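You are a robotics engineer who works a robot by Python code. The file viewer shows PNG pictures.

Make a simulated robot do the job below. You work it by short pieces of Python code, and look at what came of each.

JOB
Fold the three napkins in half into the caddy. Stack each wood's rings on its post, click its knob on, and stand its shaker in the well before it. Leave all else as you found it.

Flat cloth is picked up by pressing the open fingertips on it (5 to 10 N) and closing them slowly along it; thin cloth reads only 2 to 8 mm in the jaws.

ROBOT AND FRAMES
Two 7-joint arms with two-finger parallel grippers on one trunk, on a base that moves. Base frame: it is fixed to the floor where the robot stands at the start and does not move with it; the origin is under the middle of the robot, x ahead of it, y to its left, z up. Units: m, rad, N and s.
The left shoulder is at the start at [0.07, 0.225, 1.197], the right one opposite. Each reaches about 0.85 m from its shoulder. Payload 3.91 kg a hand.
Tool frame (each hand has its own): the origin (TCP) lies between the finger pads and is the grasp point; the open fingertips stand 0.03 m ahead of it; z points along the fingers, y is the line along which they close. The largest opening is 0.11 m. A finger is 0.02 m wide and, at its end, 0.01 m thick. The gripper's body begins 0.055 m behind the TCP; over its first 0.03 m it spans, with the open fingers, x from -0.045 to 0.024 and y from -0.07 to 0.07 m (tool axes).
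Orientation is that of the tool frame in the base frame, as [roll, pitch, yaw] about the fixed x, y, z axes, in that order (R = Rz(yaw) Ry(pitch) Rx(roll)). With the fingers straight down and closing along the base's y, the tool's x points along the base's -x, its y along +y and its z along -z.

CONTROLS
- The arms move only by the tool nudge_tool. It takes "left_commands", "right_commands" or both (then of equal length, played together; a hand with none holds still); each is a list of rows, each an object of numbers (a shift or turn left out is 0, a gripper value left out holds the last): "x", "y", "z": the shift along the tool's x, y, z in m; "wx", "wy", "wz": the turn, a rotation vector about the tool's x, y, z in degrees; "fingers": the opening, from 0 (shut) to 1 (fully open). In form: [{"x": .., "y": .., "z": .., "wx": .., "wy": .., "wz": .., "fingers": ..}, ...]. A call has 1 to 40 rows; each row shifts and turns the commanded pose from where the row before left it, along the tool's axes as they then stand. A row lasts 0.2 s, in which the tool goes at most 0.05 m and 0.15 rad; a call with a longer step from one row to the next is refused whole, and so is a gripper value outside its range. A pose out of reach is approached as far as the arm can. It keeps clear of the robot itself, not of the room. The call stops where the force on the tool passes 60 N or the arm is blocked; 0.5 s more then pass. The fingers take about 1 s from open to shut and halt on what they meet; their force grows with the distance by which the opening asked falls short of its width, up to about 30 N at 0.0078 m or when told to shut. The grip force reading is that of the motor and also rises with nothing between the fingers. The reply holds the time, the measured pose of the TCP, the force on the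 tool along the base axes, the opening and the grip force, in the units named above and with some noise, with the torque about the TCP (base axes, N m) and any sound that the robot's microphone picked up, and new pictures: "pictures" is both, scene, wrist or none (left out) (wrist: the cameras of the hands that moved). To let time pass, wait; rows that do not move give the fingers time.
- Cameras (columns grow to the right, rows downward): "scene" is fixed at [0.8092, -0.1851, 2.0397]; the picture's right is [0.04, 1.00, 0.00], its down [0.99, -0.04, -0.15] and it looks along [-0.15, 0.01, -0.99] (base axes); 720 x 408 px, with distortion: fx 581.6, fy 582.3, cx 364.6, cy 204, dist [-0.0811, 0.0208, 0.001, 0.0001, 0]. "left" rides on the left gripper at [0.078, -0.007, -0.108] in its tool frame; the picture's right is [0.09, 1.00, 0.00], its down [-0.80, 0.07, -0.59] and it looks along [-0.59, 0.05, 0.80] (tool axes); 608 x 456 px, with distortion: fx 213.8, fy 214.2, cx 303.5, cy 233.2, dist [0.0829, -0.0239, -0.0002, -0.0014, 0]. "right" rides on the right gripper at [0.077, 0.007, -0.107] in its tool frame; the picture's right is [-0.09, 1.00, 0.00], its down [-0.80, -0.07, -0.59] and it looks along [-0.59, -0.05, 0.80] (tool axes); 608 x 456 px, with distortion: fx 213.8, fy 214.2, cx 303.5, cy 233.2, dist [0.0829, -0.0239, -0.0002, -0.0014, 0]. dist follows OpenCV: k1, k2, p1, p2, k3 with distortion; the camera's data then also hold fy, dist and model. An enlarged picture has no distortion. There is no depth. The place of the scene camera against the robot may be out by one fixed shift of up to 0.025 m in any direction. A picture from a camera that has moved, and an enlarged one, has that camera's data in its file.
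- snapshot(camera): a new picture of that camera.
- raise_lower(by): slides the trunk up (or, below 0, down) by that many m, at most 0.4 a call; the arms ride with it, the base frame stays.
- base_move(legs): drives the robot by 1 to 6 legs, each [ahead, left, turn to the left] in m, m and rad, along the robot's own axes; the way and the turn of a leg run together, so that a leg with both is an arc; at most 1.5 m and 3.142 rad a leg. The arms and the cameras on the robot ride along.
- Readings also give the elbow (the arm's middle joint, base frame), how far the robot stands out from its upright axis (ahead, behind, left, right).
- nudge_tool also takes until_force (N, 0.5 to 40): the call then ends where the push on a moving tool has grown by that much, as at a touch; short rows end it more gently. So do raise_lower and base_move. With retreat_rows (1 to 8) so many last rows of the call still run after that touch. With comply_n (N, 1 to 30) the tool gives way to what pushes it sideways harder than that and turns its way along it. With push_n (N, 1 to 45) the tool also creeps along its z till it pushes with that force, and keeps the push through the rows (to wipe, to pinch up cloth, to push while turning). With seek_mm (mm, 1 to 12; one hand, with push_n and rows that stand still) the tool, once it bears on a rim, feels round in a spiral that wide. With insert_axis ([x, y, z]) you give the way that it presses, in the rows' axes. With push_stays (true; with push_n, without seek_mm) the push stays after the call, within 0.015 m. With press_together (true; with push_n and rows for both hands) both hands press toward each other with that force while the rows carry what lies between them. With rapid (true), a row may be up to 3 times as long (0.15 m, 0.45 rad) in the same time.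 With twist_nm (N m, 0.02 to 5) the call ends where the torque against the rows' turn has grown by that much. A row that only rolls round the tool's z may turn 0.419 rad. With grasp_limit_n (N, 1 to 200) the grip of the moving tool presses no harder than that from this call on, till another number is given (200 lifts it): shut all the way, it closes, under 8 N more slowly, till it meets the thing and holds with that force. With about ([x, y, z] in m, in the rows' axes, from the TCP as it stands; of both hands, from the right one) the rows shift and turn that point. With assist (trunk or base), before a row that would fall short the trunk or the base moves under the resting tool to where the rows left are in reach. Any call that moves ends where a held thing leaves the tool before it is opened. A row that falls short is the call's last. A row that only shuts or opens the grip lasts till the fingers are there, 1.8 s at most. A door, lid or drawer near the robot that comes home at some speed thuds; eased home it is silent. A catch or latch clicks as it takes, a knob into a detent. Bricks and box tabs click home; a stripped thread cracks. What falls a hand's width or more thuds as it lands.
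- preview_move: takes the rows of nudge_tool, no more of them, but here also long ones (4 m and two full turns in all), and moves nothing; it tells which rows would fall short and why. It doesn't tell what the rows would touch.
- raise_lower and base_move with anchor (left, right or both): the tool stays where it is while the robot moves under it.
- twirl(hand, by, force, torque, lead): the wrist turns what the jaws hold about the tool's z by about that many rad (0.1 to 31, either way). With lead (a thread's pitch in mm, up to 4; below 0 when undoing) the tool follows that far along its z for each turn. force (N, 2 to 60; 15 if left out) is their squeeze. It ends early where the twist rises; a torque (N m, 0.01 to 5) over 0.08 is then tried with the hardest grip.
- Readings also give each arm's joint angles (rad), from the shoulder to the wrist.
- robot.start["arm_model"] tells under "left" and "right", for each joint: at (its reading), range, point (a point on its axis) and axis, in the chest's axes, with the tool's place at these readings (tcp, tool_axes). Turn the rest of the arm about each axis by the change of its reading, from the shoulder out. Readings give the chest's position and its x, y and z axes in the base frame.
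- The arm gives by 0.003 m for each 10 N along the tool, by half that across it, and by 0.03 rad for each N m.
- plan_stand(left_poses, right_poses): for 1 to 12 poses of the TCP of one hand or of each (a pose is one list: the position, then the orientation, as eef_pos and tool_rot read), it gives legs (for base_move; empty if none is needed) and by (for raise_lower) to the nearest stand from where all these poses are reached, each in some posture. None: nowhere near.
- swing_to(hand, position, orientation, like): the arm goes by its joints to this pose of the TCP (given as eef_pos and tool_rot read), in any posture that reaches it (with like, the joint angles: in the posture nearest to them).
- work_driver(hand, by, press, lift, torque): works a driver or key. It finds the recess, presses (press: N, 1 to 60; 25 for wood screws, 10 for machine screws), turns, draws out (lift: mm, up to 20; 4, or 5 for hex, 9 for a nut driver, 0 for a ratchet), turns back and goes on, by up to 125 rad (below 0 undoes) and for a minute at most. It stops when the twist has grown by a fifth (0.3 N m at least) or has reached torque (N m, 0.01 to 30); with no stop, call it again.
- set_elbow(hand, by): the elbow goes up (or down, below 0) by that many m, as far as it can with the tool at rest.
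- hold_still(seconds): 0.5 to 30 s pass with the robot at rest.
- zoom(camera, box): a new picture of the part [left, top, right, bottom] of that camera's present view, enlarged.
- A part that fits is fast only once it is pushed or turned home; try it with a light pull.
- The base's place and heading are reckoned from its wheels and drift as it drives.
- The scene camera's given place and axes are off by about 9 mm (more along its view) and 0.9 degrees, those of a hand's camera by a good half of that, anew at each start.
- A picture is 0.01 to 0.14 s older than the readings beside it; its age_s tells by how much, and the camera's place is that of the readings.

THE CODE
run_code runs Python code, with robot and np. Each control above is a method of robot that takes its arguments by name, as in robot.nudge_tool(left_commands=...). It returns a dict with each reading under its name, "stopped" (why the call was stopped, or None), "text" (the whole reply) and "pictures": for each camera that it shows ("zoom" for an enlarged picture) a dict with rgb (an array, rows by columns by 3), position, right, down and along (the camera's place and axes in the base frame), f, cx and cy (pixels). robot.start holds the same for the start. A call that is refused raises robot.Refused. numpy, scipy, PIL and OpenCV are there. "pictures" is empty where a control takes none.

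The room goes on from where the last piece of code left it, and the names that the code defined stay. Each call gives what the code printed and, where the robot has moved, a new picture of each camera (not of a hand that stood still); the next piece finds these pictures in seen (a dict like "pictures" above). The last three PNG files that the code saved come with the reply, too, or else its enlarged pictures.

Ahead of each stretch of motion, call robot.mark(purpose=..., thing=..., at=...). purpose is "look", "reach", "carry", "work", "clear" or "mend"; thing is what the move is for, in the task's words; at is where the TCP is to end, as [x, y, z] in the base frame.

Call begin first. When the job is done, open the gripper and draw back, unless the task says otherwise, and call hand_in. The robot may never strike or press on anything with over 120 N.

Request:
begin()

```text
The code runs in /workdir/runs/start0.
time: 0.0
left_eef_pos: [0.5559, 0.1368, 1.0329]
left_tool_rot: [3.142, -0.002, 3.142]
left_wrist_force: [0.0, 0.0, 0.0]
left_torque: [0.0, 0.0, 0.0]
left_opening: 0.11
left_gripper_force: 0.1
left_joint angles: [2.178, 0.332, -2.215, 1.44, -1.23, 0.618, 2.597]
left_elbow: [0.314, 0.308, 1.352]
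right_eef_pos: [0.3787, -0.232, 1.0956]
right_tool_rot: [3.142, -0.002, 3.14]
right_wrist_force: [0.0, 0.0, 0.0]
right_torque: [0.0, 0.0, 0.0]
right_opening: 0.11
right_gripper_force: 0.0
right_joint angles: [-0.293, 2.368, 0.663, 2.213, -1.211, 0.717, 2.74]
right_elbow: [0.15, -0.426, 1.406]
trunk travel left (down, up): [-0.692, 0.248]
robot x, y, heading: [0.0013, 0.0013, 0.002]
stands out: [0.61, 0.26, 0.39, 0.5]
chest position: [0.0047, -0.0007, 1.1966]
chest axes: [[1.0, 0.0, -0.0039], [0.0, 1.0, 0.0006], [0.0039, -0.0006, 1.0]]
at 0 s; pictures: scene, right, left
```

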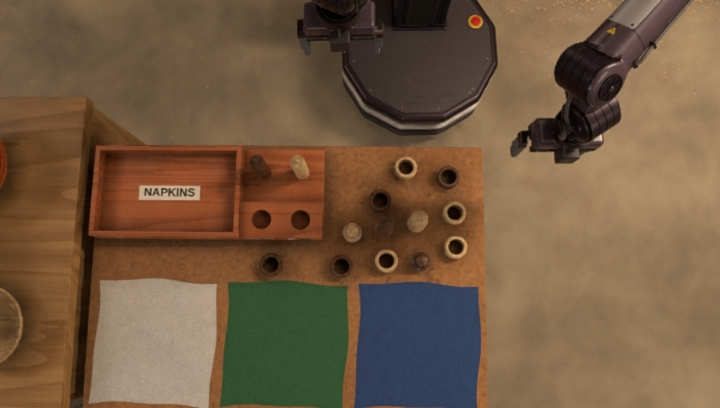

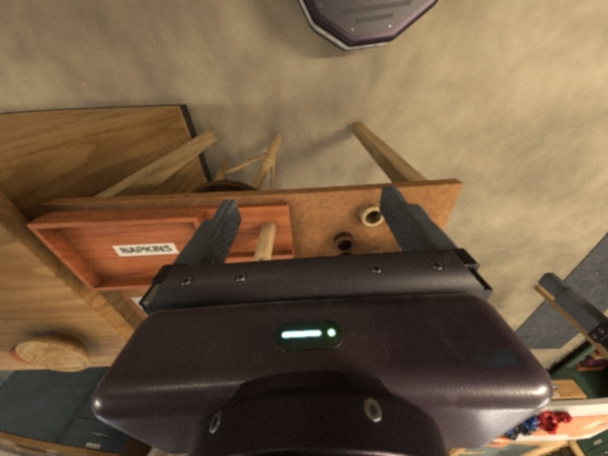

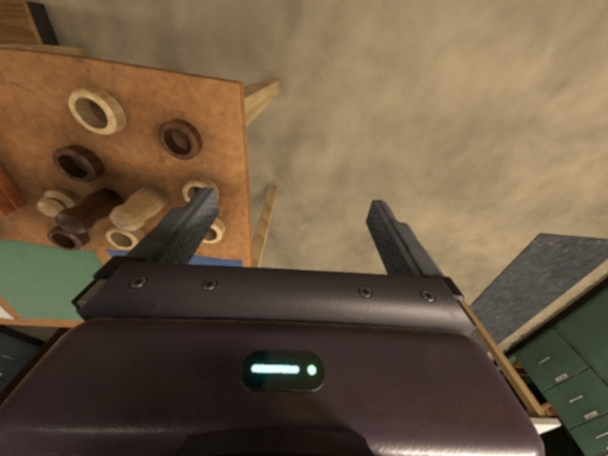

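```python
import json
from PIL import Image
print(robot.start.keys())
for k,v in robot.start.items():
    if k not in('pictures','text'): print(k,v)
for c,p in robot.start['pictures'].items():
    print(c,{k:v for k,v in p.items() if k!='rgb'})
z1=robot.zoom(camera='scene',box=[320,140,500,290])
z2=robot.zoom(camera='scene',box=[210,140,350,290])
z3=robot.zoom(camera='scene',box=[70,130,330,290])
print({k:v for k,v in z1['pictures']['zoom'].items() if k!='rgb'}, z1['pictures']['zoom']['rgb'].shape)
```

```text
dict_keys(['stopped', 'text', 'time', 'left_eef_pos', 'left_tool_rot', 'left_wrist_force', 'left_torque', 'left_opening', 'left_gripper_force', 'left_joint angles', 'left_elbow', 'right_eef_pos', 'right_tool_rot', 'right_wrist_force', 'right_torque', 'right_opening', 'right_gripper_force', 'right_joint angles', 'right_elbow', 'trunk travel left (down, up)', 'robot x, y, heading', 'stands out', 'chest position', 'chest axes', 'pictures', 'arm_model'])
stopped None
time 0.0
left_eef_pos [0.5559, 0.1368, 1.0329]
left_tool_rot [3.142, -0.002, 3.142]
left_wrist_force [0.0, 0.0, 0.0]
left_torque [0.0, 0.0, 0.0]
left_opening 0.11
left_gripper_force 0.1
left_joint angles [2.178, 0.332, -2.215, 1.44, -1.23, 0.618, 2.597]
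left_elbow [0.314, 0.308, 1.352]
right_eef_pos [0.3787, -0.232, 1.0956]
right_tool_rot [3.142, -0.002, 3.14]
right_wrist_force [0.0, 0.0, 0.0]
right_torque [0.0, 0.0, 0.0]
right_opening 0.11
right_gripper_force 0.0
right_joint angles [-0.293, 2.368, 0.663, 2.213, -1.211, 0.717, 2.74]
right_elbow [0.15, -0.426, 1.406]
trunk travel left (down, up) [-0.692, 0.248]
robot x, y, heading [0.0013, 0.0013, 0.002]
stands out [0.61, 0.26, 0.39, 0.5]
chest position [0.0047, -0.0007, 1.1966]
chest axes [[1.0, 0.0, -0.0039], [0.0, 1.0, 0.0006], [0.0039, -0.0006, 1.0]]
arm_model {'left': {'at': [2.17852, 0.33231, -2.21535, 1.4392, -1.23116, 0.61802, 2.5967], 'range': [[-1.15192, 2.96706], [-0.40143, 2.56563], [-2.56563, 2.56563], [0.03491, 2.51327], [-1.46608, 1.46608], [-2.00713, 2.00713], [-3.00197, 3.00197]], 'point': [[0.0653, 0.1557, 0.0004], [0.0653, 0.2257, 0.0003], [0.1349, 0.2551, 0.0491], [0.3086, 0.3086, 0.1563], [0.5093, 0.1157, 0.0917], [0.5467, 0.1382, 0.0307], [0.547, 0.1381, -0.0243]], 'axis': [[0.0, -1.0, 0.0006], [-0.5742, 0.0005, 0.8187], [-0.7739, -0.3265, -0.5426], [0.2986, 0.5675, -0.7673], [-0.6939, -0.4229, -0.5828], [-0.5183, 0.8552, -0.0034], [-0.0053, 0.0007, 1.0]], 'slides': [False, False, False, False, False, False, False], 'tcp': [0.5477, 0.138, -0.1593], 'tool_axes': [[-1.0, -0.0001, -0.0053], [-0.0001, 1.0, -0.0007], [0.0053, -0.0007, -1.0]]}, 'right': {'at': [-0.29322, 2.36806, 0.66235, 2.21378, -1.21213, 0.71646, 2.74069], 'range': [[-1.15192, 2.96706], [-0.40143, 2.56563], [-2.56563, 2.56563], [0.03491, 2.51327], [-1.46608, 1.46608], [-2.00713, 2.00713], [-3.00197, 3.00197]], 'point': [[0.0653, -0.1543, 0.0005], [0.0653, -0.2243, 0.0006], [0.0837, -0.2871, 0.0623], [0.1441, -0.4249, 0.2102], [0.3234, -0.2111, 0.1487], [0.369, -0.2305, 0.0924], [0.3693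, -0.2305, 0.0374]], 'axis': [[0.0, -1.0, 0.0006], [-0.9584, 0.0002, 0.2853], [0.2041, -0.6982, 0.6862], [-0.4323, 0.5646, 0.7031], [0.69, -0.2949, 0.661], [0.3919, 0.92, 0.0014], [0.0058, -0.001, -1.0]], 'slides': [False, False, False, False, False, False, False], 'tcp': [0.3701, -0.2307, -0.0976], 'tool_axes': [[-1.0, 0.0018, -0.0058], [0.0018, 1.0, -0.0009], [0.0058, -0.001, -1.0]]}}
scene {'position': array([ 0.8092, -0.1851,  2.0397]), 'right': array([0.0402, 0.9992, 0.    ]), 'down': array([ 0.9872, -0.0397, -0.1545]), 'along': array([-0.1544,  0.0062, -0.988 ]), 'f': 581.6, 'cx': 364.6, 'cy': 204.0, 'fy': 582.3, 'dist': array([-0.0811,  0.0208,  0.001 ,  0.0001,  0.    ]), 'model': 'radial', 'age_s': 0.033}
right {'position': array([ 0.3025, -0.2252,  1.2029]), 'right': array([ 0.0893,  0.996 , -0.0018]), 'down': array([ 0.8019, -0.0709,  0.5932]), 'along': array([ 0.5907, -0.0544, -0.805 ]), 'f': 213.8, 'cx': 303.5, 'cy': 233.2, 'fy': 214.2, 'dist': array([ 0.0829, -0.0239, -0.0002, -0.0014,  0.    ]), 'model': 'radial', 'age_s': 0.04}
left {'position': array([0.4781, 0.1293, 1.1424]), 'right': array([-0.0886,  0.9961, -0.001 ]), 'down': array([0.8023, 0.072 , 0.5926]), 'along': array([ 0.5903,  0.0517, -0.8055]), 'f': 213.8, 'cx': 303.5, 'cy': 233.2, 'fy': 214.2, 'dist': array([ 0.0829, -0.0239, -0.0002, -0.0014,  0.    ]), 'model': 'radial', 'age_s': 0.026}
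{'position': array([ 0.8092, -0.1851,  2.0397]), 'right': array([0.0402, 0.9992, 0.    ]), 'down': array([ 0.9872, -0.0397, -0.1545]), 'along': array([-0.1544,  0.0062, -0.988 ]), 'f': 1587.9, 'cx': 235.0, 'cy': 175.6, 'age_s': 0.033} (411, 720, 3)
at 0 s; pictures: 002_zoom.png, 003_zoom.png, 004_zoom.png
```

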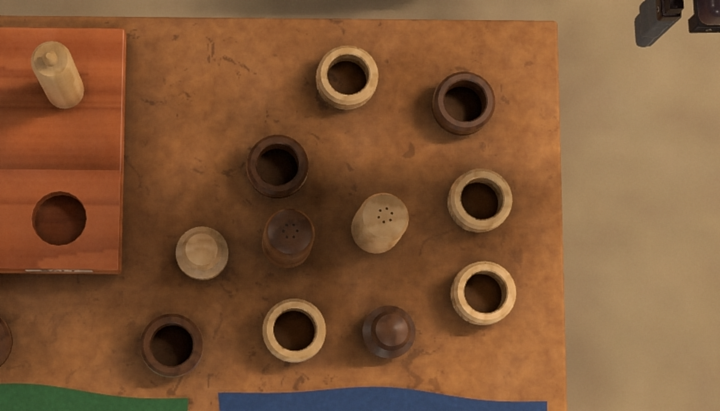

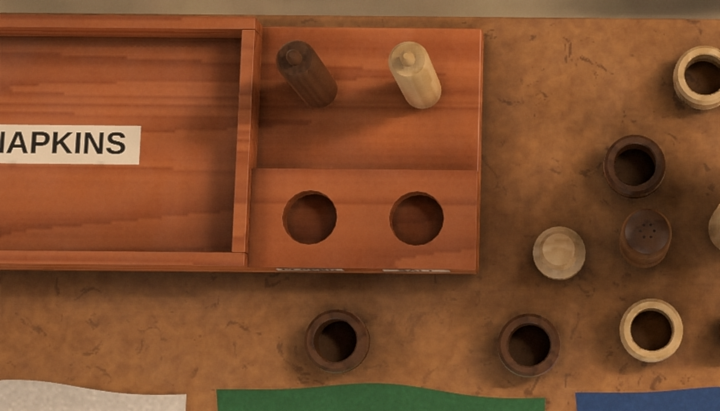

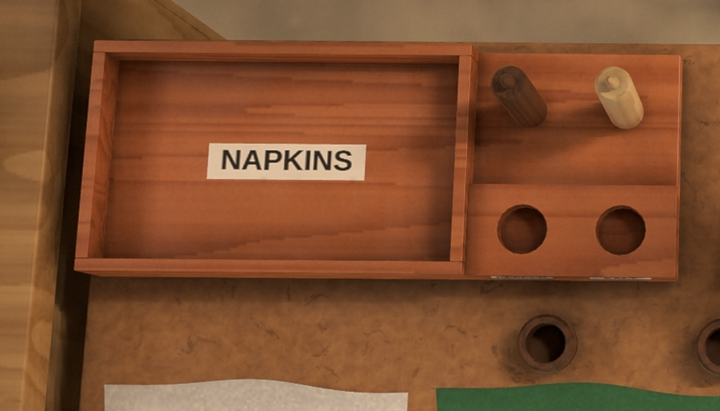

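```python
z4=robot.zoom(camera='scene',box=[70,260,500,408])
z5=robot.zoom(camera='left',box=[0,60,260,280])
z6=robot.zoom(camera='right',box=[180,160,420,280])
for z in (z4,z5,z6): print({k:v for k,v in z['pictures']['zoom'].items() if k!='rgb'}, z['pictures']['zoom']['rgb'].shape)
```

```text
{'position': array([ 0.8092, -0.1851,  2.0397]), 'right': array([0.0402, 0.9992, 0.    ]), 'down': array([ 0.9872, -0.0397, -0.1545]), 'along': array([-0.1544,  0.0062, -0.988 ]), 'f': 950.7, 'cx': 495.6, 'cy': 53.8, 'age_s': 0.033} (411, 720, 3)
{'position': array([0.4781, 0.1293, 1.1424]), 'right': array([-0.0886,  0.9961, -0.001 ]), 'down': array([0.8023, 0.072 , 0.5926]), 'along': array([ 0.5903,  0.0517, -0.8055]), 'f': 458.3, 'cx': 652.5, 'cy': 354.9, 'age_s': 0.026} (454, 608, 3)
{'position': array([ 0.3025, -0.2252,  1.2029]), 'right': array([ 0.0893,  0.996 , -0.0018]), 'down': array([ 0.8019, -0.0709,  0.5932]), 'along': array([ 0.5907, -0.0544, -0.805 ]), 'f': 554.1, 'cx': 311.7, 'cy': 260.5, 'age_s': 0.04} (454, 608, 3)
at 0 s; pictures: 005_zoom.png, 006_zoom.png, 007_zoom.png
```

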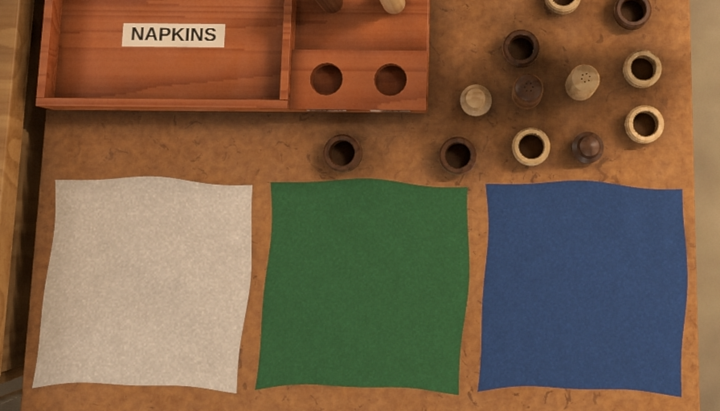

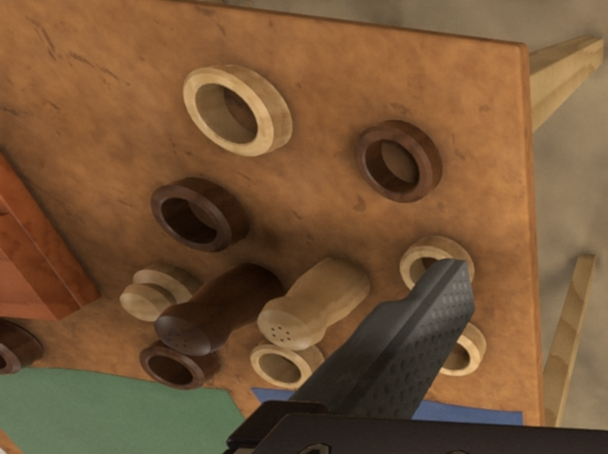

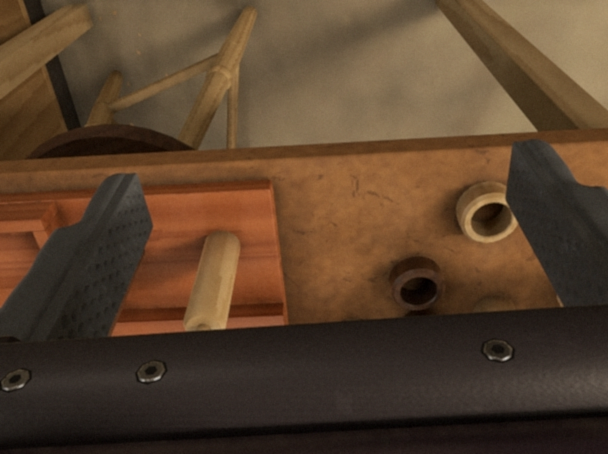

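```python
import cv2
from scipy.spatial.transform import Rotation as Rot
from scipy.optimize import least_squares
np.set_printoptions(precision=4,suppress=True,linewidth=160)
def camof(z):
    return z['pictures']['zoom'] if 'pictures' in z else z
def ray(c,u,v):
    c=camof(c)
    f=c['f'];fy=c.get('fy',f)
    if c.get('dist') is not None:
        K=np.array([[f,0,c['cx']],[0,fy,c['cy']],[0,0,1.]])
        x,y=cv2.undistortPointsIter(np.array([[[u,v]]],float),K,np.array(c['dist'],float),None,None,(3,100,1e-9))[0,0]
    else:
        x,y=(u-c['cx'])/f,(v-c['cy'])/fy
    d=x*np.array(c['right'])+y*np.array(c['down'])+np.array(c['along'])
    return np.array(c['position'],float),d/np.linalg.norm(d)
def onz(c,u,v,z):
    o,d=ray(c,u,v); return o+d*(z-o[2])/d[2]
def proj(c,P):
    c=camof(c)
    P=np.atleast_2d(P)-np.array(c['position'])
    X=np.stack([P@c['right'],P@c['down'],P@c['along']],1)
    f=c['f'];fy=c.get('fy',f)
    K=np.array([[f,0,c['cx']],[0,fy,c['cy']],[0,0,1.]])
    d=np.array(c['dist'],float) if c.get('dist') is not None else np.zeros(5)
    return cv2.projectPoints(X,np.zeros(3),np.zeros(3),K,d)[0][:,0,:]
def tri(*obs):
    A=np.zeros((3,3));b=np.zeros(3);rs=[]
    for c,u,v in obs:
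        o,d=ray(c,u,v);M=np.eye(3)-np.outer(d,d);A+=M;b+=M@o;rs.append((o,d,M))
    P=np.linalg.solve(A,b)
    return P,np.array([np.linalg.norm(M@(P-o)) for o,d,M in rs])
print('corner',tri((z1,556,21),(z5,527,44)))
print('L1',tri((z1,347,76),(z5,227,111)),tri((z1,347,76),(z6,488,217)),tri((z5,227,111),(z6,488,217)))
print('D1',tri((z1,464,102),(z5,393,165)))
print('D2',tri((z1,277,165),(z5,188,216)),tri((z1,277,165),(z6,417,289)),tri((z5,188,216),(z6,417,289)))
print('shaker L top',tri((z1,385,215),(z5,282,333)))
print('shaker D top',tri((z1,291,231),(z5,176,339)))
print('post L top',tri((z2,407,58),(z6,201,326)))
print('caddy corner',tri((z2,483,29),(z6,272,181)))
print('knob L top',tri((z1,202,250),(z5,143,302)))
```

```text
corner (array([0.5036, 0.0692, 0.847 ]), array([0.0102, 0.0102]))
L1 (array([ 0.5456, -0.0931,  0.8638]), array([0.0076, 0.0076])) (array([ 0.5471, -0.0965,  0.8255]), array([0.01, 0.01])) (array([ 0.541 , -0.1125,  0.8428]), array([0.003, 0.003]))
D1 (array([ 0.5678, -0.0085,  0.8633]), array([0.0101, 0.0101]))
D2 (array([ 0.6108, -0.1496,  0.8574]), array([0.0078, 0.0078])) (array([ 0.6144, -0.1533,  0.8296]), array([0.0086, 0.0086])) (array([ 0.6072, -0.1649,  0.844 ]), array([0.0033, 0.0033]))
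shaker L top (array([ 0.659 , -0.0771,  0.909 ]), array([0.0084, 0.0084]))
shaker D top (array([ 0.6683, -0.1439,  0.9097]), array([0.0074, 0.0074]))
post L top (array([ 0.5451, -0.3132,  0.9365]), array([0.0068, 0.0068]))
caddy corner (array([ 0.4996, -0.266 ,  0.8296]), array([0.0077, 0.0077]))
knob L top (array([ 0.6747, -0.2082,  0.862 ]), array([0.0066, 0.0066]))
at 0 s; pictures: none, as the robot has not moved
```

```python
z7=robot.zoom(camera='right',box=[60,60,460,260])
z8=robot.zoom(camera='scene',box=[0,0,520,200])
z9=robot.zoom(camera='left',box=[0,30,400,340])
S=robot.start['pictures']['scene'];R0=robot.start['pictures']['right'];L0=robot.start['pictures']['left']
for n,(u,v) in dict(tleg=(356,124),stool1=(279,135),stool2=(226,161),leg2=(211,134)).items(): print(n,onz(R0,u,v,0))
print('left leg',onz(L0,277,87,0),onz(L0,273,188,0))
for n,(u,v) in dict(c1=(482,148),c2=(96,146),c3=(487,406),t2=(87,98)).items(): print(n,onz(S,u,v,0.82))
for n,p in dict(w=[(56,180),(252,185),(237,393),(33,387)],g=[(271,182),(468,188),(459,394),(256,389)],b=[(486,184),(682,189),(681,396),(478,390)]).items():
    print(n,np.array([onz(z4,u,v,0.82)[:2] for u,v in p]).tolist())
```

```text
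tleg [0.5346 0.0157 0.    ]
stool1 [ 0.5486 -0.3759  0.    ]
stool2 [ 0.6558 -0.6879  0.    ]
leg2 [ 0.5187 -0.7201  0.    ]
left leg [0.5458 0.0198 0.    ] [1.012  0.0008 0.    ]
c1 [0.5063 0.0814 0.82  ]
c2 [ 0.4659 -0.7618  0.82  ]
c3 [1.0441 0.055  0.82  ]
t2 [ 0.3542 -0.7873  0.82  ]
w [[0.7584735615148059, -0.7427539137777375], [0.7748038097048445, -0.49362084239892784], [1.027723698210544, -0.512213228920498], [1.0105406444758678, -0.7631616785452944]]
g [[0.7719922118405982, -0.46947522292444416], [0.7896149841936491, -0.21941753323635677], [1.039878143159391, -0.23943184440630033], [1.0239402530249828, -0.4888576037998951]]
b [[0.7855021541607711, -0.19637256387301538], [0.801800146230915, 0.052160574336061916], [1.0532045893213957, 0.03318176299523817], [1.0361028655560314, -0.2159097899982295]]
at 0 s; pictures: 008_zoom.png, 009_zoom.png, 010_zoom.png
```

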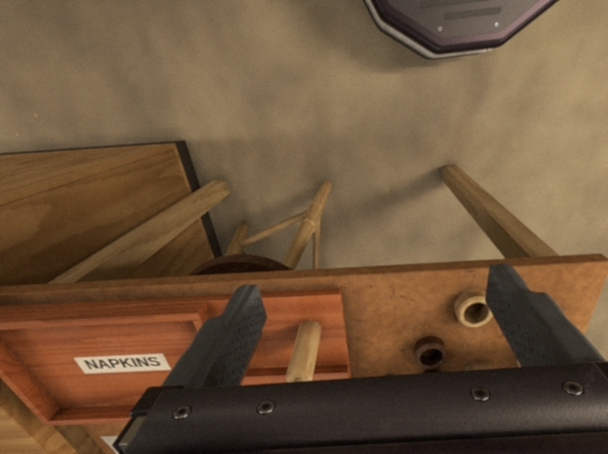

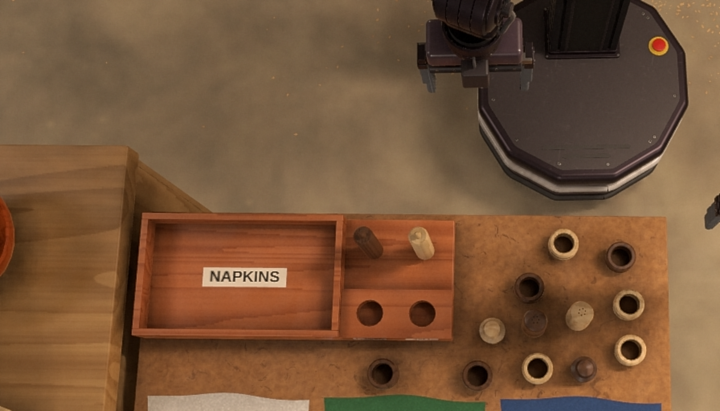

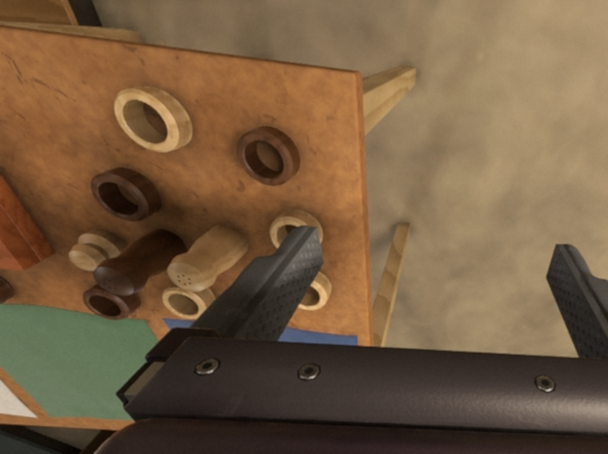

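```python
print('cab floor corner',onz(z7,184,141,0),onz(z7,0,153,0),onz(z7,222,255,0))
print('cab corner tri',onz(S,87,98,0.8),onz(S,87,98,0.9))
for zz in (0.45,0.55,0.62): print('stool seat',zz,onz(z7,245,255,zz),onz(z7,190,275,zz),onz(z7,295,270,zz))
za=robot.zoom(camera='scene',box=[280,0,400,68])
zb=robot.zoom(camera='scene',box=[495,105,615,173])
zc=robot.zoom(camera='right',box=[0,180,200,330])
```

```text
cab floor corner [ 0.3877 -0.7926  0.    ] [ 0.3681 -1.3786  0.    ] [ 0.7562 -0.8004  0.    ]
cab corner tri [ 0.3467 -0.7972  0.8   ] [ 0.384  -0.7478  0.9   ]
stool seat 0.45 [ 0.5912 -0.5321  0.45  ] [ 0.629 -0.679  0.45 ] [ 0.6385 -0.4247  0.45  ]
stool seat 0.55 [ 0.5529 -0.4914  0.55  ] [ 0.5856 -0.6187  0.55  ] [ 0.5939 -0.3982  0.55  ]
stool seat 0.62 [ 0.526  -0.4628  0.62  ] [ 0.5553 -0.5765  0.62  ] [ 0.5626 -0.3796  0.62  ]
at 0 s; pictures: 011_zoom.png, 012_zoom.png, 013_zoom.png
```

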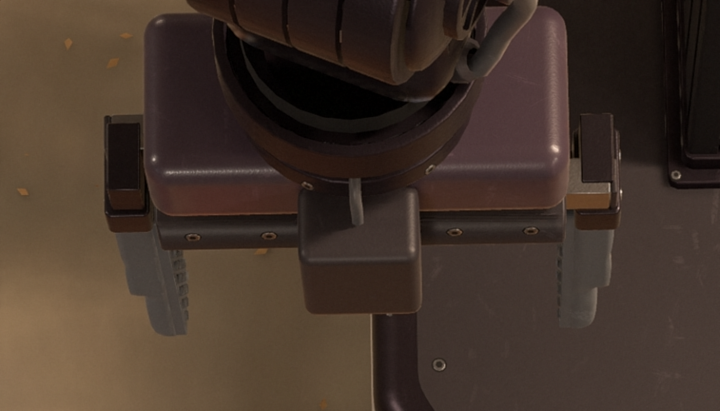

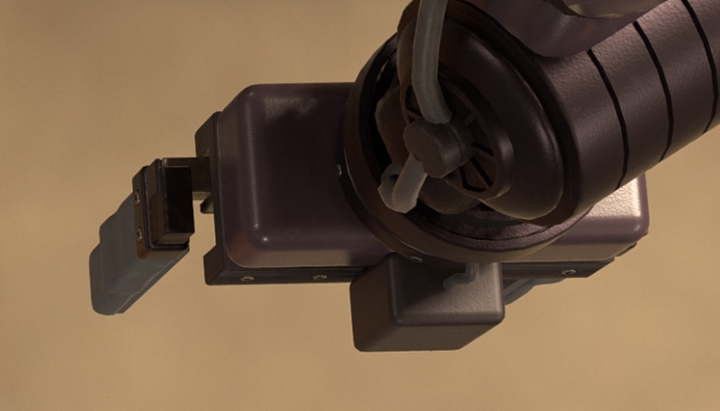

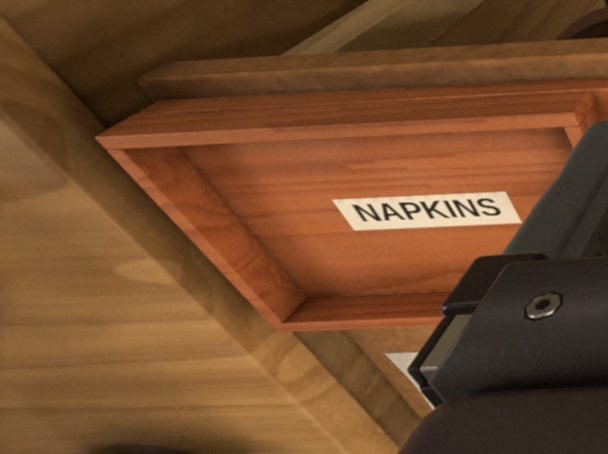

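```python
AM=robot.start['arm_model']
def fk(side,q,allpts=False):
    m=AM[side];R=np.eye(3);t=np.zeros(3);pts=[]
    for i in range(7):
        a=np.array(m['axis'][i]);a=a/np.linalg.norm(a);p=np.array(m['point'][i])
        pts.append(R@p+t)
        Ri=Rot.from_rotvec(a*(q[i]-m['at'][i])).as_matrix()
        t=R@(p-Ri@p)+t;R=R@Ri
    P=R@np.array(m['tcp'])+t;Rt=R@np.array(m['tool_axes']).T
    return (P,Rt,np.array(pts)) if allpts else (P,Rt)
def Rdown(yaw):  # yaw deg; 180 = start
    return Rot.from_euler('xyz',[np.pi,0,np.radians(yaw)]).as_matrix()
def ik(side,P,R,q0,marg=0.05,w=0.002):
    rg=np.array(AM[side]['range']);lo=rg[:,0]+marg;hi=rg[:,1]-marg
    q0=np.clip(q0,lo+1e-3,hi-1e-3)
    def f(q):
        p,r=fk(side,q)
        return np.r_[p-P,0.3*Rot.from_matrix(r@R.T).as_rotvec(),w*(q-q0)]
    s=least_squares(f,q0,bounds=(lo,hi))
    return s.x,np.linalg.norm(s.fun[:6])
def tochest(P,R,stand,zc):
    Rz=Rot.from_euler('z',stand[2]).as_matrix()
    return Rz.T@(np.array(P)-np.array([stand[0],stand[1],zc]))-np.array([0.0035,0,0]),Rz.T@R
for s in ('left','right'):
    p,r,pts=fk(s,AM[s]['at'],True);print(s,np.linalg.norm(pts[3]-pts[1]),np.linalg.norm(pts[5]-pts[3]),np.linalg.norm(pts[5]-pts[4]),np.linalg.norm(p-pts[5]))
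def test(stand,zc,c,z,h=0.08,ang=-2):
    out=[]
    for s,sg,yaw in (('left',1,90),('right',-1,270)):
        P=np.array([c[0]-sg*h*np.sin(np.radians(ang)),c[1]+sg*h,z])
        Pc,Rc=tochest(P,Rdown(yaw+ang),stand,zc)
        q0=np.array(AM[s]['at']);q0[6]-=1.57
        q,e=ik(s,Pc,Rc,q0)
        pts=fk(s,q,True)[2]
        out.append((round(e,4),q.round(2).tolist(),pts[3].round(2).tolist()))
    return out
for name,stand,c in (('blue',(0.30,-0.17,0.1),(0.915,-0.10)),('green',(0.27,-0.47,0.1),(0.90,-0.37)),('white',(0.27,-0.47,-0.2),(0.89,-0.64)),('caddy',(0.27,-0.47,-0.2),(0.52,-0.61)),('caddy',(0.27,-0.47,0.0),(0.52,-0.61))):
    for zc in (1.1,1.197):
        print(name,stand,zc)
        for o in test(stand,zc,c,0.85): print('   ',o)
```

```text
left 0.3006714153357449 0.318595558663331 0.07500673303110861 0.1900027368223942
right 0.3006359259968775 0.31976274016839423 0.07500273328352773 0.19000328944520933
blue (0.3, -0.17, 0.1) 1.1
    (np.float64(0.0), [1.9, -0.02, -2.42, 0.91, -1.04, 0.77, 0.87], [0.35, 0.21, 0.08])
    (np.float64(0.1245), [-1.1, 2.52, 1.01, 1.7, -0.99, 0.29, 1.24], [0.3, -0.39, 0.11])
blue (0.3, -0.17, 0.1) 1.197
    (np.float64(0.0001), [1.69, -0.06, -2.46, 0.81, -0.92, 0.68, 0.9], [0.36, 0.2, 0.02])
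    (np.float64(0.1545), [-1.1, 2.52, 0.8, 1.77, -0.76, 0.22, 1.27], [0.3, -0.39, 0.1])
green (0.27, -0.47, 0.1) 1.1
    (np.float64(0.0001), [1.88, -0.03, -2.51, 0.84, -0.99, 0.85, 0.83], [0.35, 0.21, 0.08])
    (np.float64(0.1499), [-1.1, 2.52, 1.02, 1.71, -0.95, 0.29, 1.26], [0.3, -0.39, 0.11])
green (0.27, -0.47, 0.1) 1.197
    (np.float64(0.0001), [1.66, -0.05, -2.52, 0.7, -0.91, 0.75, 0.83], [0.36, 0.2, 0.01])
    (np.float64(0.1793), [-1.1, 2.52, 0.82, 1.77, -0.74, 0.22, 1.29], [0.3, -0.39, 0.1])
white (0.27, -0.47, -0.2) 1.1
    (np.float64(0.0001), [1.85, -0.17, -2.41, 0.77, -1.08, 0.82, 1.18], [0.35, 0.16, 0.07])
    (np.float64(0.1248), [-1.1, 2.52, 0.95, 1.57, -0.98, 0.33, 0.81], [0.3, -0.39, 0.11])
white (0.27, -0.47, -0.2) 1.197
    (np.float64(0.0001), [1.64, -0.2, -2.48, 0.65, -0.95, 0.74, 1.23], [0.36, 0.15, 0.01])
    (np.float64(0.1544), [-1.1, 2.52, 0.75, 1.65, -0.74, 0.27, 0.88], [0.3, -0.39, 0.1])
caddy (0.27, -0.47, -0.2) 1.1
    (np.float64(0.0), [2.01, 0.13, -1.83, 2.26, -1.14, 0.22, 2.28], [0.34, 0.24, 0.13])
    (np.float64(0.0148), [-1.1, 2.31, 1.13, 2.46, -1.29, 0.16, 1.41], [0.26, -0.43, 0.09])
caddy (0.27, -0.47, -0.2) 1.197
    (np.float64(0.0), [1.77, 0.04, -2.03, 2.14, -1.08, -0.06, 2.2], [0.36, 0.22, 0.05])
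    (np.float64(0.0026), [-1.1, 2.52, 0.67, 2.4, -0.88, -0.14, 1.39], [0.3, -0.39, 0.1])
caddy (0.27, -0.47, 0.0) 1.1
    (np.float64(0.0), [1.99, -0.04, -1.79, 2.11, -1.15, 0.25, 2.13], [0.34, 0.19, 0.12])
    (np.float64(0.0512), [-1.1, 2.05, 1.07, 2.46, -1.38, 0.16, 1.36], [0.21, -0.48, 0.06])
caddy (0.27, -0.47, 0.0) 1.197
    (np.float64(0.0), [1.76, -0.13, -1.99, 2.0, -1.09, 0.0, 2.05], [0.36, 0.17, 0.05])
    (np.float64(0.016), [-1.1, 2.23, 0.57, 2.46, -0.95, -0.23, 1.36], [0.24, -0.45, 0.07])
at 0 s; pictures: none, as the robot has not moved
```

```python
from PIL import ImageDraw
def pose(r,s):
    return np.array(r[s+'_eef_pos']),Rot.from_euler('xyz',r[s+'_tool_rot']).as_matrix()
def overlay(z,pts,col=(0,255,0),r=3,img=None):
    c=camof(z);im=img if img is not None else Image.fromarray(c['rgb']).convert('RGB')
    d=ImageDraw.Draw(im)
    for u,v in proj(c,np.array(pts)):
        d.line([u-r,v,u+r,v],fill=col);d.line([u,v-r,u,v+r],fill=col)
    return im
tips=np.array([[x,y*s,0.03] for x in (-0.01,0,0.01) for y in (0.055,0.065) for s in (-1,1)])
ims=[]
FZ={}
for s in ('left','right'):
    P,R=pose(robot.start,s)
    uv=proj(robot.start['pictures'][s],P+np.array([[0,-.058,.03],[0,.058,.03]])@R.T)
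    row=[]
    for k,(u,v) in enumerate(uv):
        z=robot.zoom(camera=s,box=[int(u-40),int(v-25),int(u+40),int(v+35)]);FZ[s,k]=z
        row.append(np.array(overlay(z,P+tips@R.T)))
    ims.append(np.hstack(row))
Image.fromarray(np.vstack(ims)).save('tips.png')
print(ims[0].shape)
ims=[]
for s,z in (('right',za),('left',zb)):
    P,R=pose(robot.start,s);ims.append(np.array(overlay(z,P+tips@R.T)))
Image.fromarray(np.vstack(ims)).save('tips2.png')
```

```text
(454, 1216, 3)
at 0 s; pictures: tips.png, tips2.png
```

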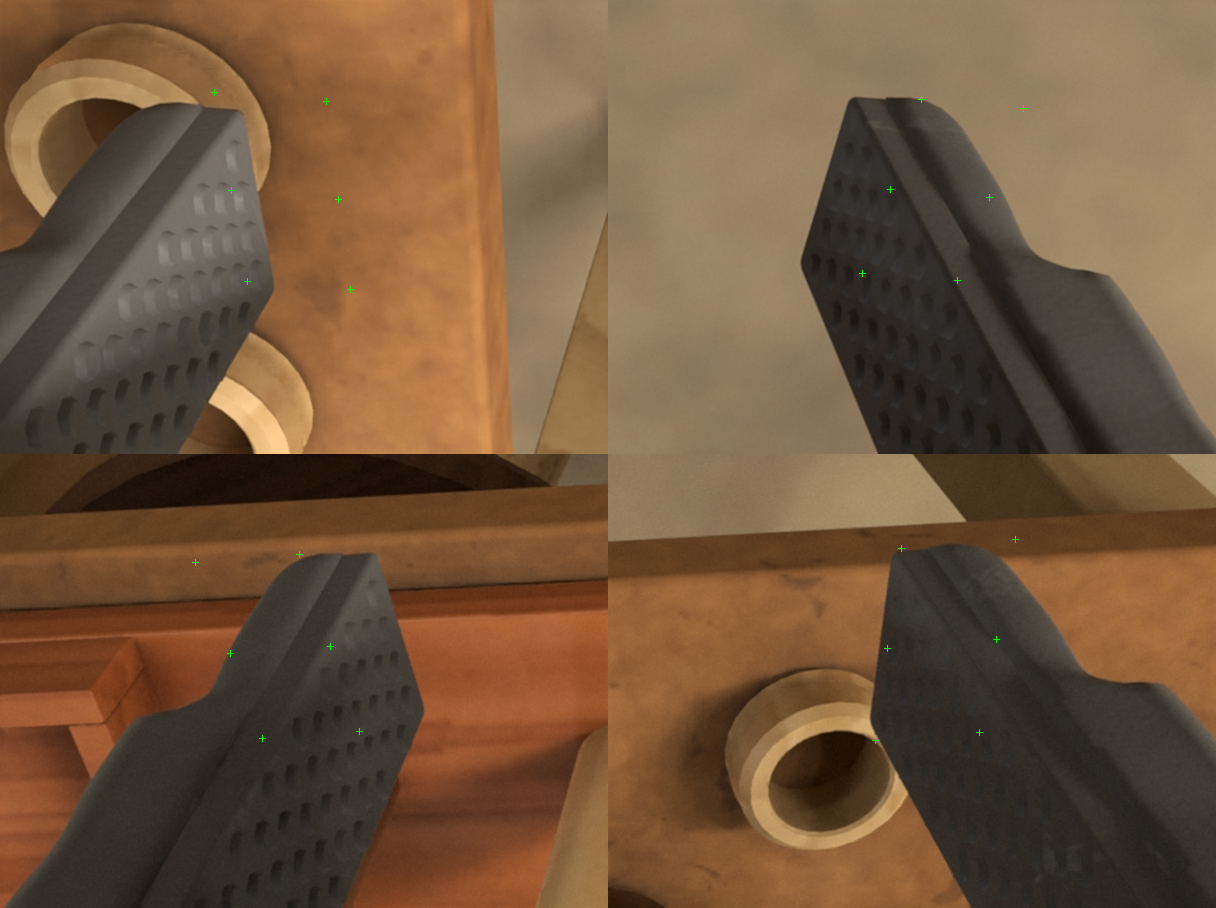

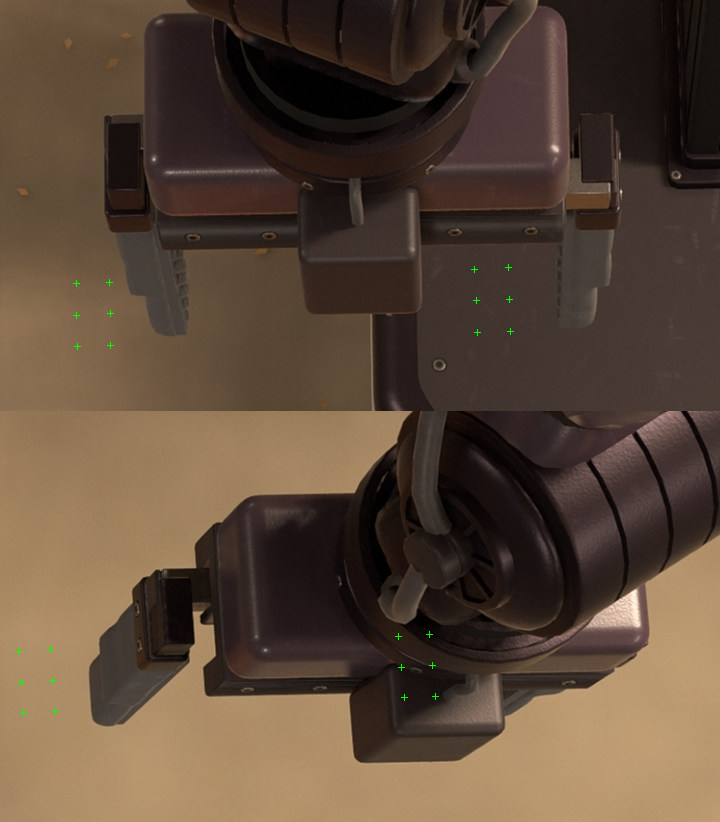

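```python
from scipy.sparse import lil_matrix
OBS=[]   # (camname, cam, stand, u, v, name, sigma_px_native)
TOBS=[]  # (camname, cam, stand, u, v, P, R, toolpt)
NF={'scene':581.6,'left':213.8,'right':213.8}
def slim(c):
    c=camof(c);return {k:v for k,v in c.items() if k!='rgb'}
def nrm(c,u,v):
    c=camof(c);o,d=ray(c,u,v);B=cbasis(c);x=np.linalg.solve(B,d);return x[:2]/x[2]
def cbasis(c):
    B=np.array([c['right'],c['down'],c['along']],float).T
    U,_,Vt=np.linalg.svd(B);return U@Vt
def add(cn,z,st,sig=0.4,**pts):
    c=slim(z)
    for n,(u,v) in pts.items(): OBS.append((cn,np.array(c['position'],float),cbasis(c),st,nrm(c,u,v),n,sig))
def addtool(cn,z,st,r,side,u,v,tp,sig=0.4):
    c=slim(z);P,R=pose(r,side);TOBS.append((cn,np.array(c['position'],float),cbasis(c),st,nrm(c,u,v),P,R,np.array(tp,float),sig))
CAL={'scene':np.zeros(6),'left':np.zeros(6),'right':np.zeros(6)}
ST={0:np.zeros(3)};STC={0:np.zeros(2)};LM={};FW=[0.009]
def stT(st,STv=None):
    s=(STv or ST)[st];R=Rot.from_euler('z',s[2]).as_matrix();c=np.r_[STC[st],0]
    return R,c-R@c+np.array([s[0],s[1],0])
def campose(cn,pos,B,st,CALv=None,STv=None):
    k=(CALv or CAL)[cn]
    p=pos+B@k[:3];Bn=B@Rot.from_rotvec(k[3:]).as_matrix()
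    if cn!='scene':
        R,t=stT(st,STv);p=R@p+t;Bn=R@Bn
    return p,Bn
def cc(cn,z,st):   # corrected camera, world frame
    c=dict(camof(z));p,B=campose(cn,np.array(c['position'],float),cbasis(c),st)
    c['position']=p;c['right'],c['down'],c['along']=B.T;return c
def cr(cn,z):   # corrected hand camera, in the robot's reported frame
    return cc(cn,z,0)
def w2r(P,st):
    R,t=stT(st);return R.T@(np.array(P)-t)
def r2w(P,st):
    R,t=stT(st);return R@np.array(P)+t
SAMEZ=[];FIXZ={}
def BA(verbose=True):
    names=sorted({o[5] for o in OBS});sts=[s for s in ST if s!=0]
    for n in names:
        if n not in LM:
            A=np.diag([0,0,1e-4]);b=np.array([0,0,0.83e-4])
            for o in OBS:
                if o[5]==n:
                    p,B=campose(o[0],o[1],o[2],o[3]);d=B@np.r_[o[4],1];d/=np.linalg.norm(d);M=np.eye(3)-np.outer(d,d);A=A+M;b=b+M@p
            LM[n]=np.linalg.solve(A,b)
    x0=np.r_[CAL['scene'],CAL['left'],CAL['right'],FW[0],np.ravel([ST[s] for s in sts]),np.ravel([LM[n] for n in names])]
    def un(x):
        C={'scene':x[:6],'left':x[6:12],'right':x[12:18]};Sv={0:np.zeros(3)}
        for i,s in enumerate(sts):Sv[s]=x[19+3*i:22+3*i]
        o=19+3*len(sts);return C,Sv,{n:x[o+3*i:o+3*i+3] for i,n in enumerate(names)},x[18]
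    def f(x):
        C,Sv,L,fw=un(x);r=[]
        Rc={k:Rot.from_rotvec(v[3:]).as_matrix() for k,v in C.items()};T={s:stT(s,Sv) for s in Sv}
        def cp(cn,pos,B,st):
            p=pos+B@C[cn][:3];Bn=B@Rc[cn]
            if cn!='scene': R,t=T[st];p=R@p+t;Bn=R@Bn
            return p,Bn
        for cn,pos,B,st,xy,n,sg in OBS:
            p,Bn=cp(cn,pos,B,st);X=Bn.T@(L[n]-p)
            s=np.hypot(sg/NF[cn],(0.0005/abs(X[2]) if cn!='scene' else 0))
            r.append((X[:2]/X[2]-xy)/s)
        for cn,pos,B,st,xy,P,R,tp,sg in TOBS:
            p,Bn=cp(cn,pos,B,st);Rs,ts=T[st];W=Rs@(P+R@(tp*[fw,1,1]))+ts;X=Bn.T@(W-p);r.append((X[:2]/X[2]-xy)*NF[cn]/sg)
        r.append(C['scene']/[.015,.015,.018,.012,.012,.012])
        for s in('left','right'):r.append(C[s]/[.004,.004,.005,.007,.007,.007])
        r.append([(fw-.009)/.001])
        for s in sts:r.append(Sv[s]/[.02,.02,.03])
        for g in SAMEZ:
            g=[n for n in g if n in L];zs=np.array([L[n][2] for n in g]);r.append((zs-zs.mean())/0.0005)
        for n,zv in FIXZ.items(): r.append([(L[n][2]-zv)/0.0007])
        for n in names:r.append([(L[n][2]-0.85)/0.3])
        return np.concatenate(r)
    s=least_squares(f,x0,loss='soft_l1',f_scale=2,x_scale=0.01)
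    C,Sv,L,fw=un(s.x);CAL.update({k:v.copy() for k,v in C.items()});ST.update({k:v.copy() for k,v in Sv.items()});LM.update({k:v.copy() for k,v in L.items()});FW[0]=fw
    res=s.fun[:2*(len(OBS)+len(TOBS))].reshape(-1,2)
    print('rms',np.sqrt((res**2).mean()),'fw',fw)
    for i,e in enumerate(res):
        if np.linalg.norm(e)>3: print('  big',(OBS[i][0],OBS[i][3],OBS[i][5]) if i<len(OBS) else ('tool',i-len(OBS)),e.round(1))
    if verbose:
        for k,v in CAL.items():print(k,v)
        print(ST)
        for n in names:print(n,LM[n])
r0=robot.start
for s,k,pts in (('left',0,[(240,110),(273,289)]),('left',1,[(243,98),(193,263)]),('right',0,[(376,99),(424,255)]),('right',1,[(284,98),(263,266)])):
    for (u,v),xs in zip(pts,(1,-1)): addtool(s,FZ[s,k],0,r0,s,u,v,[xs,(-.055,.055)[k],.03])
addtool('scene',za,0,r0,'right',186,335,[-1,-.055,.03],0.7);addtool('scene',za,0,r0,'right',560,328,[-1,.055,.03],0.7);addtool('scene',zb,0,r0,'left',122,313,[-1,-.055,.03],0.7)
add('scene',z3,0,cNR=(95,41),cFR=(74,270),lab1=(209,143),lab2=(366,145),lab3=(364,180),lab4=(207,178))
add('right',zc,0,cNR=(96,137),cFR=(277,328),lab1=(333,199),lab2=(505,192),lab3=(522,223),lab4=(356,231),w1=(386,353))
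add('scene',z4,0,w1=(56,180),b1=(486,184),b2=(682,189))
add('left',z5,0,b1=(252,388),b2=(522,411),tc=(527,44))
add('scene',z1,0,tc=(556,21))
add('scene',z1,0,0.7,L1=(347,76),D1=(464,102),D2=(277,165),shL=(385,215),shD=(291,231))
add('left',z5,0,0.7,L1=(227,111),D1=(393,165),D2=(188,216),shL=(282,333),shD=(176,339))
add('right',z6,0,0.7,L1=(488,217),D2=(417,289),cbN=(272,181))
add('scene',z2,0,cbN=(483,29))
SAMEZ+= [['w1','b1','b2','tc'],['lab1','lab2','lab3','lab4'],['cNR','cFR'],['L1','D1','D2'],['shL','shD']]
BA()
```

```text
Traceback (most recent call last):
  File "code8", line 90, in <module>
    add('right',zc,0,cNR=(96,137),cFR=(277,328),lab1=(333,199),lab2=(505,192),lab3=(522,223),lab4=(356,231),w1=(386,353))
    ~~~^^^^^^^^^^^^^^^^^^^^^^^^^^^^^^^^^^^^^^^^^^^^^^^^^^^^^^^^^^^^^^^^^^^^^^^^^^^^^^^^^^^^^^^^^^^^^^^^^^^^^^^^^^^^^^^^^^
  File "code8", line 14, in add
    c=slim(z)
  File "code8", line 7, in slim
    c=camof(c);return {k:v for k,v in c.items() if k!='rgb'}
  File "code3", line 7, in camof
    return z['pictures']['zoom'] if 'pictures' in z else z
                                    ^^^^^^^^^^^^^^^
TypeError: argument of type 'float' is not iterable
at 0 s; pictures: none, as the robot has not moved
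```

```python
zq=robot.zoom(camera='right',box=[0,180,200,330])
add('right',zq,0,cNR=(96,137),cFR=(277,328),lab1=(333,199),lab2=(505,192),lab3=(522,223),lab4=(356,231),w1=(386,353))
add('scene',z4,0,w1=(56,180),b1=(486,184),b2=(682,189))
add('left',z5,0,b1=(252,388),b2=(522,411),tc=(527,44))
add('scene',z1,0,tc=(556,21))
add('scene',z1,0,0.7,L1=(347,76),D1=(464,102),D2=(277,165),shL=(385,215),shD=(291,231))
add('left',z5,0,0.7,L1=(227,111),D1=(393,165),D2=(188,216),shL=(282,333),shD=(176,339))
add('right',z6,0,0.7,L1=(488,217),D2=(417,289),cbN=(272,181))
add('scene',z2,0,cbN=(483,29))
SAMEZ+= [['w1','b1','b2','tc'],['lab1','lab2','lab3','lab4'],['cNR','cFR'],['L1','D1','D2'],['shL','shD']]
BA()
ZT=LM['b1'][2]
c4=cc('scene',z4,0)
for n,p in dict(w=[(56,180),(252,185),(237,393),(33,387)],g=[(271,182),(468,188),(459,394),(256,389)],b=[(486,184),(682,189),(681,396),(478,390)]).items():
    a=np.array([onz(c4,u,v,ZT)[:2] for u,v in p]);print(n,a.round(4).tolist(),a.mean(0))
c3=cc('scene',z3,0)
print('inner rim',[onz(c3,u,v,LM['cNR'][2]) for u,v in [(106,52),(459,56),(451,262),(88,258)]])
```

```text
rms 0.4924104759295202 fw 0.009393654631294417
scene [-0.0224  0.0049  0.0022  0.004   0.0037 -0.0195]
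left [0.0064 0.     0.0018 0.0002 0.0027 0.0081]
right [-0.0035  0.0029 -0.0113  0.002  -0.      0.0029]
{0: array([0., 0., 0.])}
D1 [ 0.5664 -0.0184  0.8368]
D2 [ 0.6118 -0.1639  0.8367]
L1 [ 0.5436 -0.1085  0.8367]
b1 [ 0.7852 -0.2106  0.8133]
b2 [0.7962 0.0381 0.8133]
cFR [ 0.6768 -0.7665  0.8608]
cNR [ 0.4881 -0.7598  0.8612]
cbN [ 0.5008 -0.2784  0.8268]
lab1 [ 0.5704 -0.6718  0.8356]
lab2 [ 0.5747 -0.5419  0.8357]
lab3 [ 0.6045 -0.5426  0.8357]
lab4 [ 0.6005 -0.6722  0.8357]
shD [ 0.6712 -0.1564  0.8936]
shL [ 0.6611 -0.087   0.8935]
tc [0.4973 0.0638 0.813 ]
w1 [ 0.768  -0.7579  0.8133]
w [[0.7679, -0.7579], [0.7795, -0.5089], [1.0329, -0.5225], [1.0201, -0.7731]] [ 0.9001 -0.6406]
g [[0.7762, -0.4848], [0.7892, -0.2341], [1.0403, -0.2494], [1.0287, -0.4992]] [ 0.9086 -0.3669]
b [[0.7846, -0.211], [0.7963, 0.0389], [1.0489, 0.0243], [1.0361, -0.2259]] [ 0.9165 -0.0934]
inner rim [array([ 0.4976, -0.7499,  0.8612]), array([ 0.5067, -0.4599,  0.8612]), array([ 0.6772, -0.4641,  0.8612]), array([ 0.6679, -0.7555,  0.8612])]
at 0 s; pictures: 018_zoom.png
```

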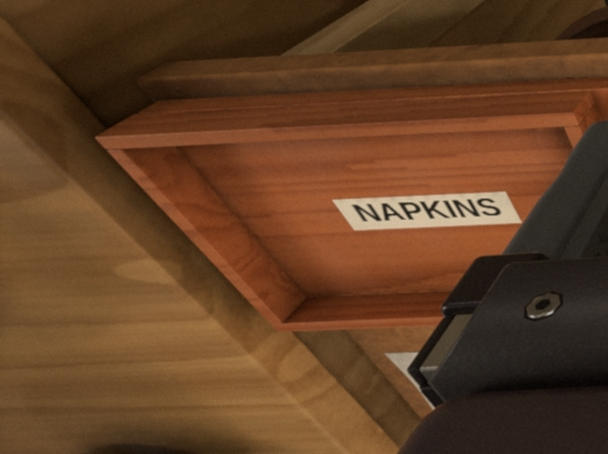

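```python
cS=cc('scene',S,0)
c7=cc('right',z7,0);c9=cc('left',z9,0);c8=cc('scene',z8,0)
print('tleg',onz(c7,449,170,0),onz(c9,410,78,0),'stool',onz(c7,325,186,0),onz(c7,241,226,0),'leg2',onz(c7,222,187,0),'cab',onz(c7,184,141,0))
for zz in (0.1,0.2,0.3): print(zz,[onz(c8,u,v,zz)[:2] for u,v in [(480,115),(687,105),(560,199),(603,199)]])
def outline(z,seed,zt,cn='scene',st=0,tol=22):
    c=cc(cn,z,st);im=cv2.GaussianBlur(c['rgb'],(0,0),1.0).astype(np.float32)
    s=im.sum(2,keepdims=True)+1e-3;ch=im/s*255
    u,v=np.round(proj(c,seed)[0]).astype(int);ref=np.median(ch[v-8:v+8,u-8:u+8].reshape(-1,3),0)
    m=(np.linalg.norm(ch-ref,axis=2)<tol).astype(np.uint8);m=cv2.morphologyEx(m,cv2.MORPH_OPEN,np.ones((3,3),np.uint8))
    n,l=cv2.connectedComponents(m);m=(l==l[v,u]).astype(np.uint8)
    ct=max(cv2.findContours(m,cv2.RETR_EXTERNAL,cv2.CHAIN_APPROX_NONE)[0],key=len)[:,0,:]
    return np.array([onz(c,a,b,zt) for a,b in ct]),ct
def midline(o,ang=-2.8,h=0.09):
    a=np.radians(ang);ex=np.array([np.cos(a),np.sin(a)]);ey=np.array([-np.sin(a),np.cos(a)])
    M=cv2.moments((o[:,:2]*1000).astype(np.float32));c=np.array([M['m10'],M['m01']])/M['m00']/1000
    X=(o[:,:2]-c)@ex;Y=(o[:,:2]-c)@ey;out={}
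    for y in (-0.11,-h,-0.045,0,0.045,h,0.11):
        k=(abs(Y-y)<0.004);n_=X[k&(X<-0.1)].mean();f_=X[k&(X>0.1)].mean();out[y]=(c+ex*(n_+f_)/2+ey*y,n_,f_)
    return c,out
for n,sd,tol in (('w',[.9,-.64,ZT],24),('g',[.908,-.367,ZT],36),('b',[.916,-.093,ZT],50)):
    o,ct=outline(z4,np.array(sd),ZT,tol=tol);c,m=midline(o);print(n,c)
    for y,v in m.items():print('  ',y,v[0],round(v[1],4),round(v[2],4))
standB=(0.29,-0.18,0.135)
for s,P,yaw in (('left',(0.9185,-0.003,1.08),87.2),('right',(0.909,-0.183,1.08),267.2)):
    Pc,Rc=tochest(P,Rdown(yaw),standB,1.1966)
    q,e=ik(s,Pc,Rc,np.array([1.9,0.1,-2.2,0.9,-1.1,0.7,0.9]));print(s,Pc,q,e)
qa=np.array(AM['right']['at'])
for t in np.linspace(0,1,9):
    p,r,pts=fk('right',qa+t*(q-qa),True);print(round(t,2),p+[0,0,1.197],r[:,2],pts[3]+[0,0,1.197])
```

```text
tleg [0.5374 0.021  0.    ] [0.5462 0.0294 0.    ] stool [ 0.5486 -0.3855  0.    ] [ 0.6523 -0.703   0.    ] leg2 [ 0.5203 -0.7263  0.    ] cab [ 0.3801 -0.7981  0.    ]
0.1 [array([ 0.0306, -0.252 ]), array([0.0132, 0.2914]), array([ 0.2613, -0.0501]), array([0.2635, 0.0604])]
0.2 [array([ 0.071 , -0.2497]), array([0.0545, 0.2656]), array([ 0.2898, -0.0583]), array([0.2919, 0.0466])]
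0.3 [array([ 0.1114, -0.2474]), array([0.0958, 0.2399]), array([ 0.3183, -0.0664]), array([0.3202, 0.0328])]
w [ 0.896  -0.6387]
   -0.11 [ 0.8927 -0.7487] -0.1238 0.1281
   -0.09 [ 0.8919 -0.7286] -0.1243 0.1251
   -0.045 [ 0.8919 -0.6835] -0.1277 0.1239
   0 [ 0.8931 -0.6386] -0.1306 0.1249
   0.045 [ 0.8969 -0.5937] -0.1262 0.1237
   0.09 [ 0.9027 -0.5489] -0.1228 0.1275
   0.11 [ 0.9048 -0.529 ] -0.1233 0.1303
g [ 0.9044 -0.365 ]
   -0.11 [ 0.9016 -0.475 ] -0.1213 0.1266
   -0.09 [ 0.901 -0.455] -0.1219 0.1239
   -0.045 [ 0.9002 -0.4099] -0.1267 0.1227
   0 [ 0.9016 -0.3649] -0.1294 0.1239
   0.045 [ 0.9054 -0.32  ] -0.1249 0.1227
   0.09 [ 0.9117 -0.2753] -0.1205 0.1264
   0.11 [ 0.9135 -0.2554] -0.121 0.1286
b [ 0.9127 -0.091 ]
   -0.11 [ 0.9097 -0.201 ] -0.1225 0.1272
   -0.09 [ 0.9088 -0.1809] -0.123 0.1242
   -0.045 [ 0.9088 -0.1358] -0.1264 0.123
   0 [ 0.9101 -0.0908] -0.1293 0.1242
   0.045 [ 0.9138 -0.046 ] -0.1251 0.123
   0.09 [ 0.9198 -0.0012] -0.1208 0.1262
   0.11 [0.9214 0.0187] -0.1222 0.129
left [ 0.6431  0.0908 -0.1166] [ 2.002  -0.1746 -2.5156  0.5673 -1.3952  1.0694  0.4459] 0.0068884196150177405
right [ 0.6095 -0.0863 -0.1166] [ 2.0906 -0.0291 -2.2998  0.8511 -1.3951  0.8686  0.9415] 1.9188152580189704e-05
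0.0 [ 0.3701 -0.2307  1.0994] [ 0.0058 -0.001  -1.    ] [ 0.1441 -0.4249  1.4072]
0.12 [ 0.4006 -0.315   1.1221] [ 0.1257  0.2899 -0.9488] [ 0.0832 -0.485   1.3462]
0.25 [ 0.4182 -0.3578  1.094 ] [ 0.2057  0.57   -0.7955] [ 0.0669 -0.5187  1.2587]
0.38 [ 0.4472 -0.3327  1.0416] [ 0.1728  0.783  -0.5976] [ 0.1023 -0.5219  1.176 ]
0.5 [ 0.4805 -0.249   0.9998] [ 0.014   0.8896 -0.4565] [ 0.1762 -0.4948  1.1276]
0.62 [ 0.5    -0.148   0.9787] [-0.2035  0.8637 -0.4611] [ 0.2615 -0.4416  1.1296]
0.75 [ 0.5125 -0.0779  0.9707] [-0.3518  0.6926 -0.6298] [ 0.3279 -0.3694  1.1789]
0.88 [ 0.5474 -0.0628  0.9894] [-0.299   0.3877 -0.872 ] [ 0.3534 -0.2864  1.2566]
1.0 [ 0.6095 -0.0863  1.0804] [ 0.0001  0.     -1.    ] [ 0.3312 -0.2006  1.3357]
at 0 s; pictures: none, as the robot has not moved
```

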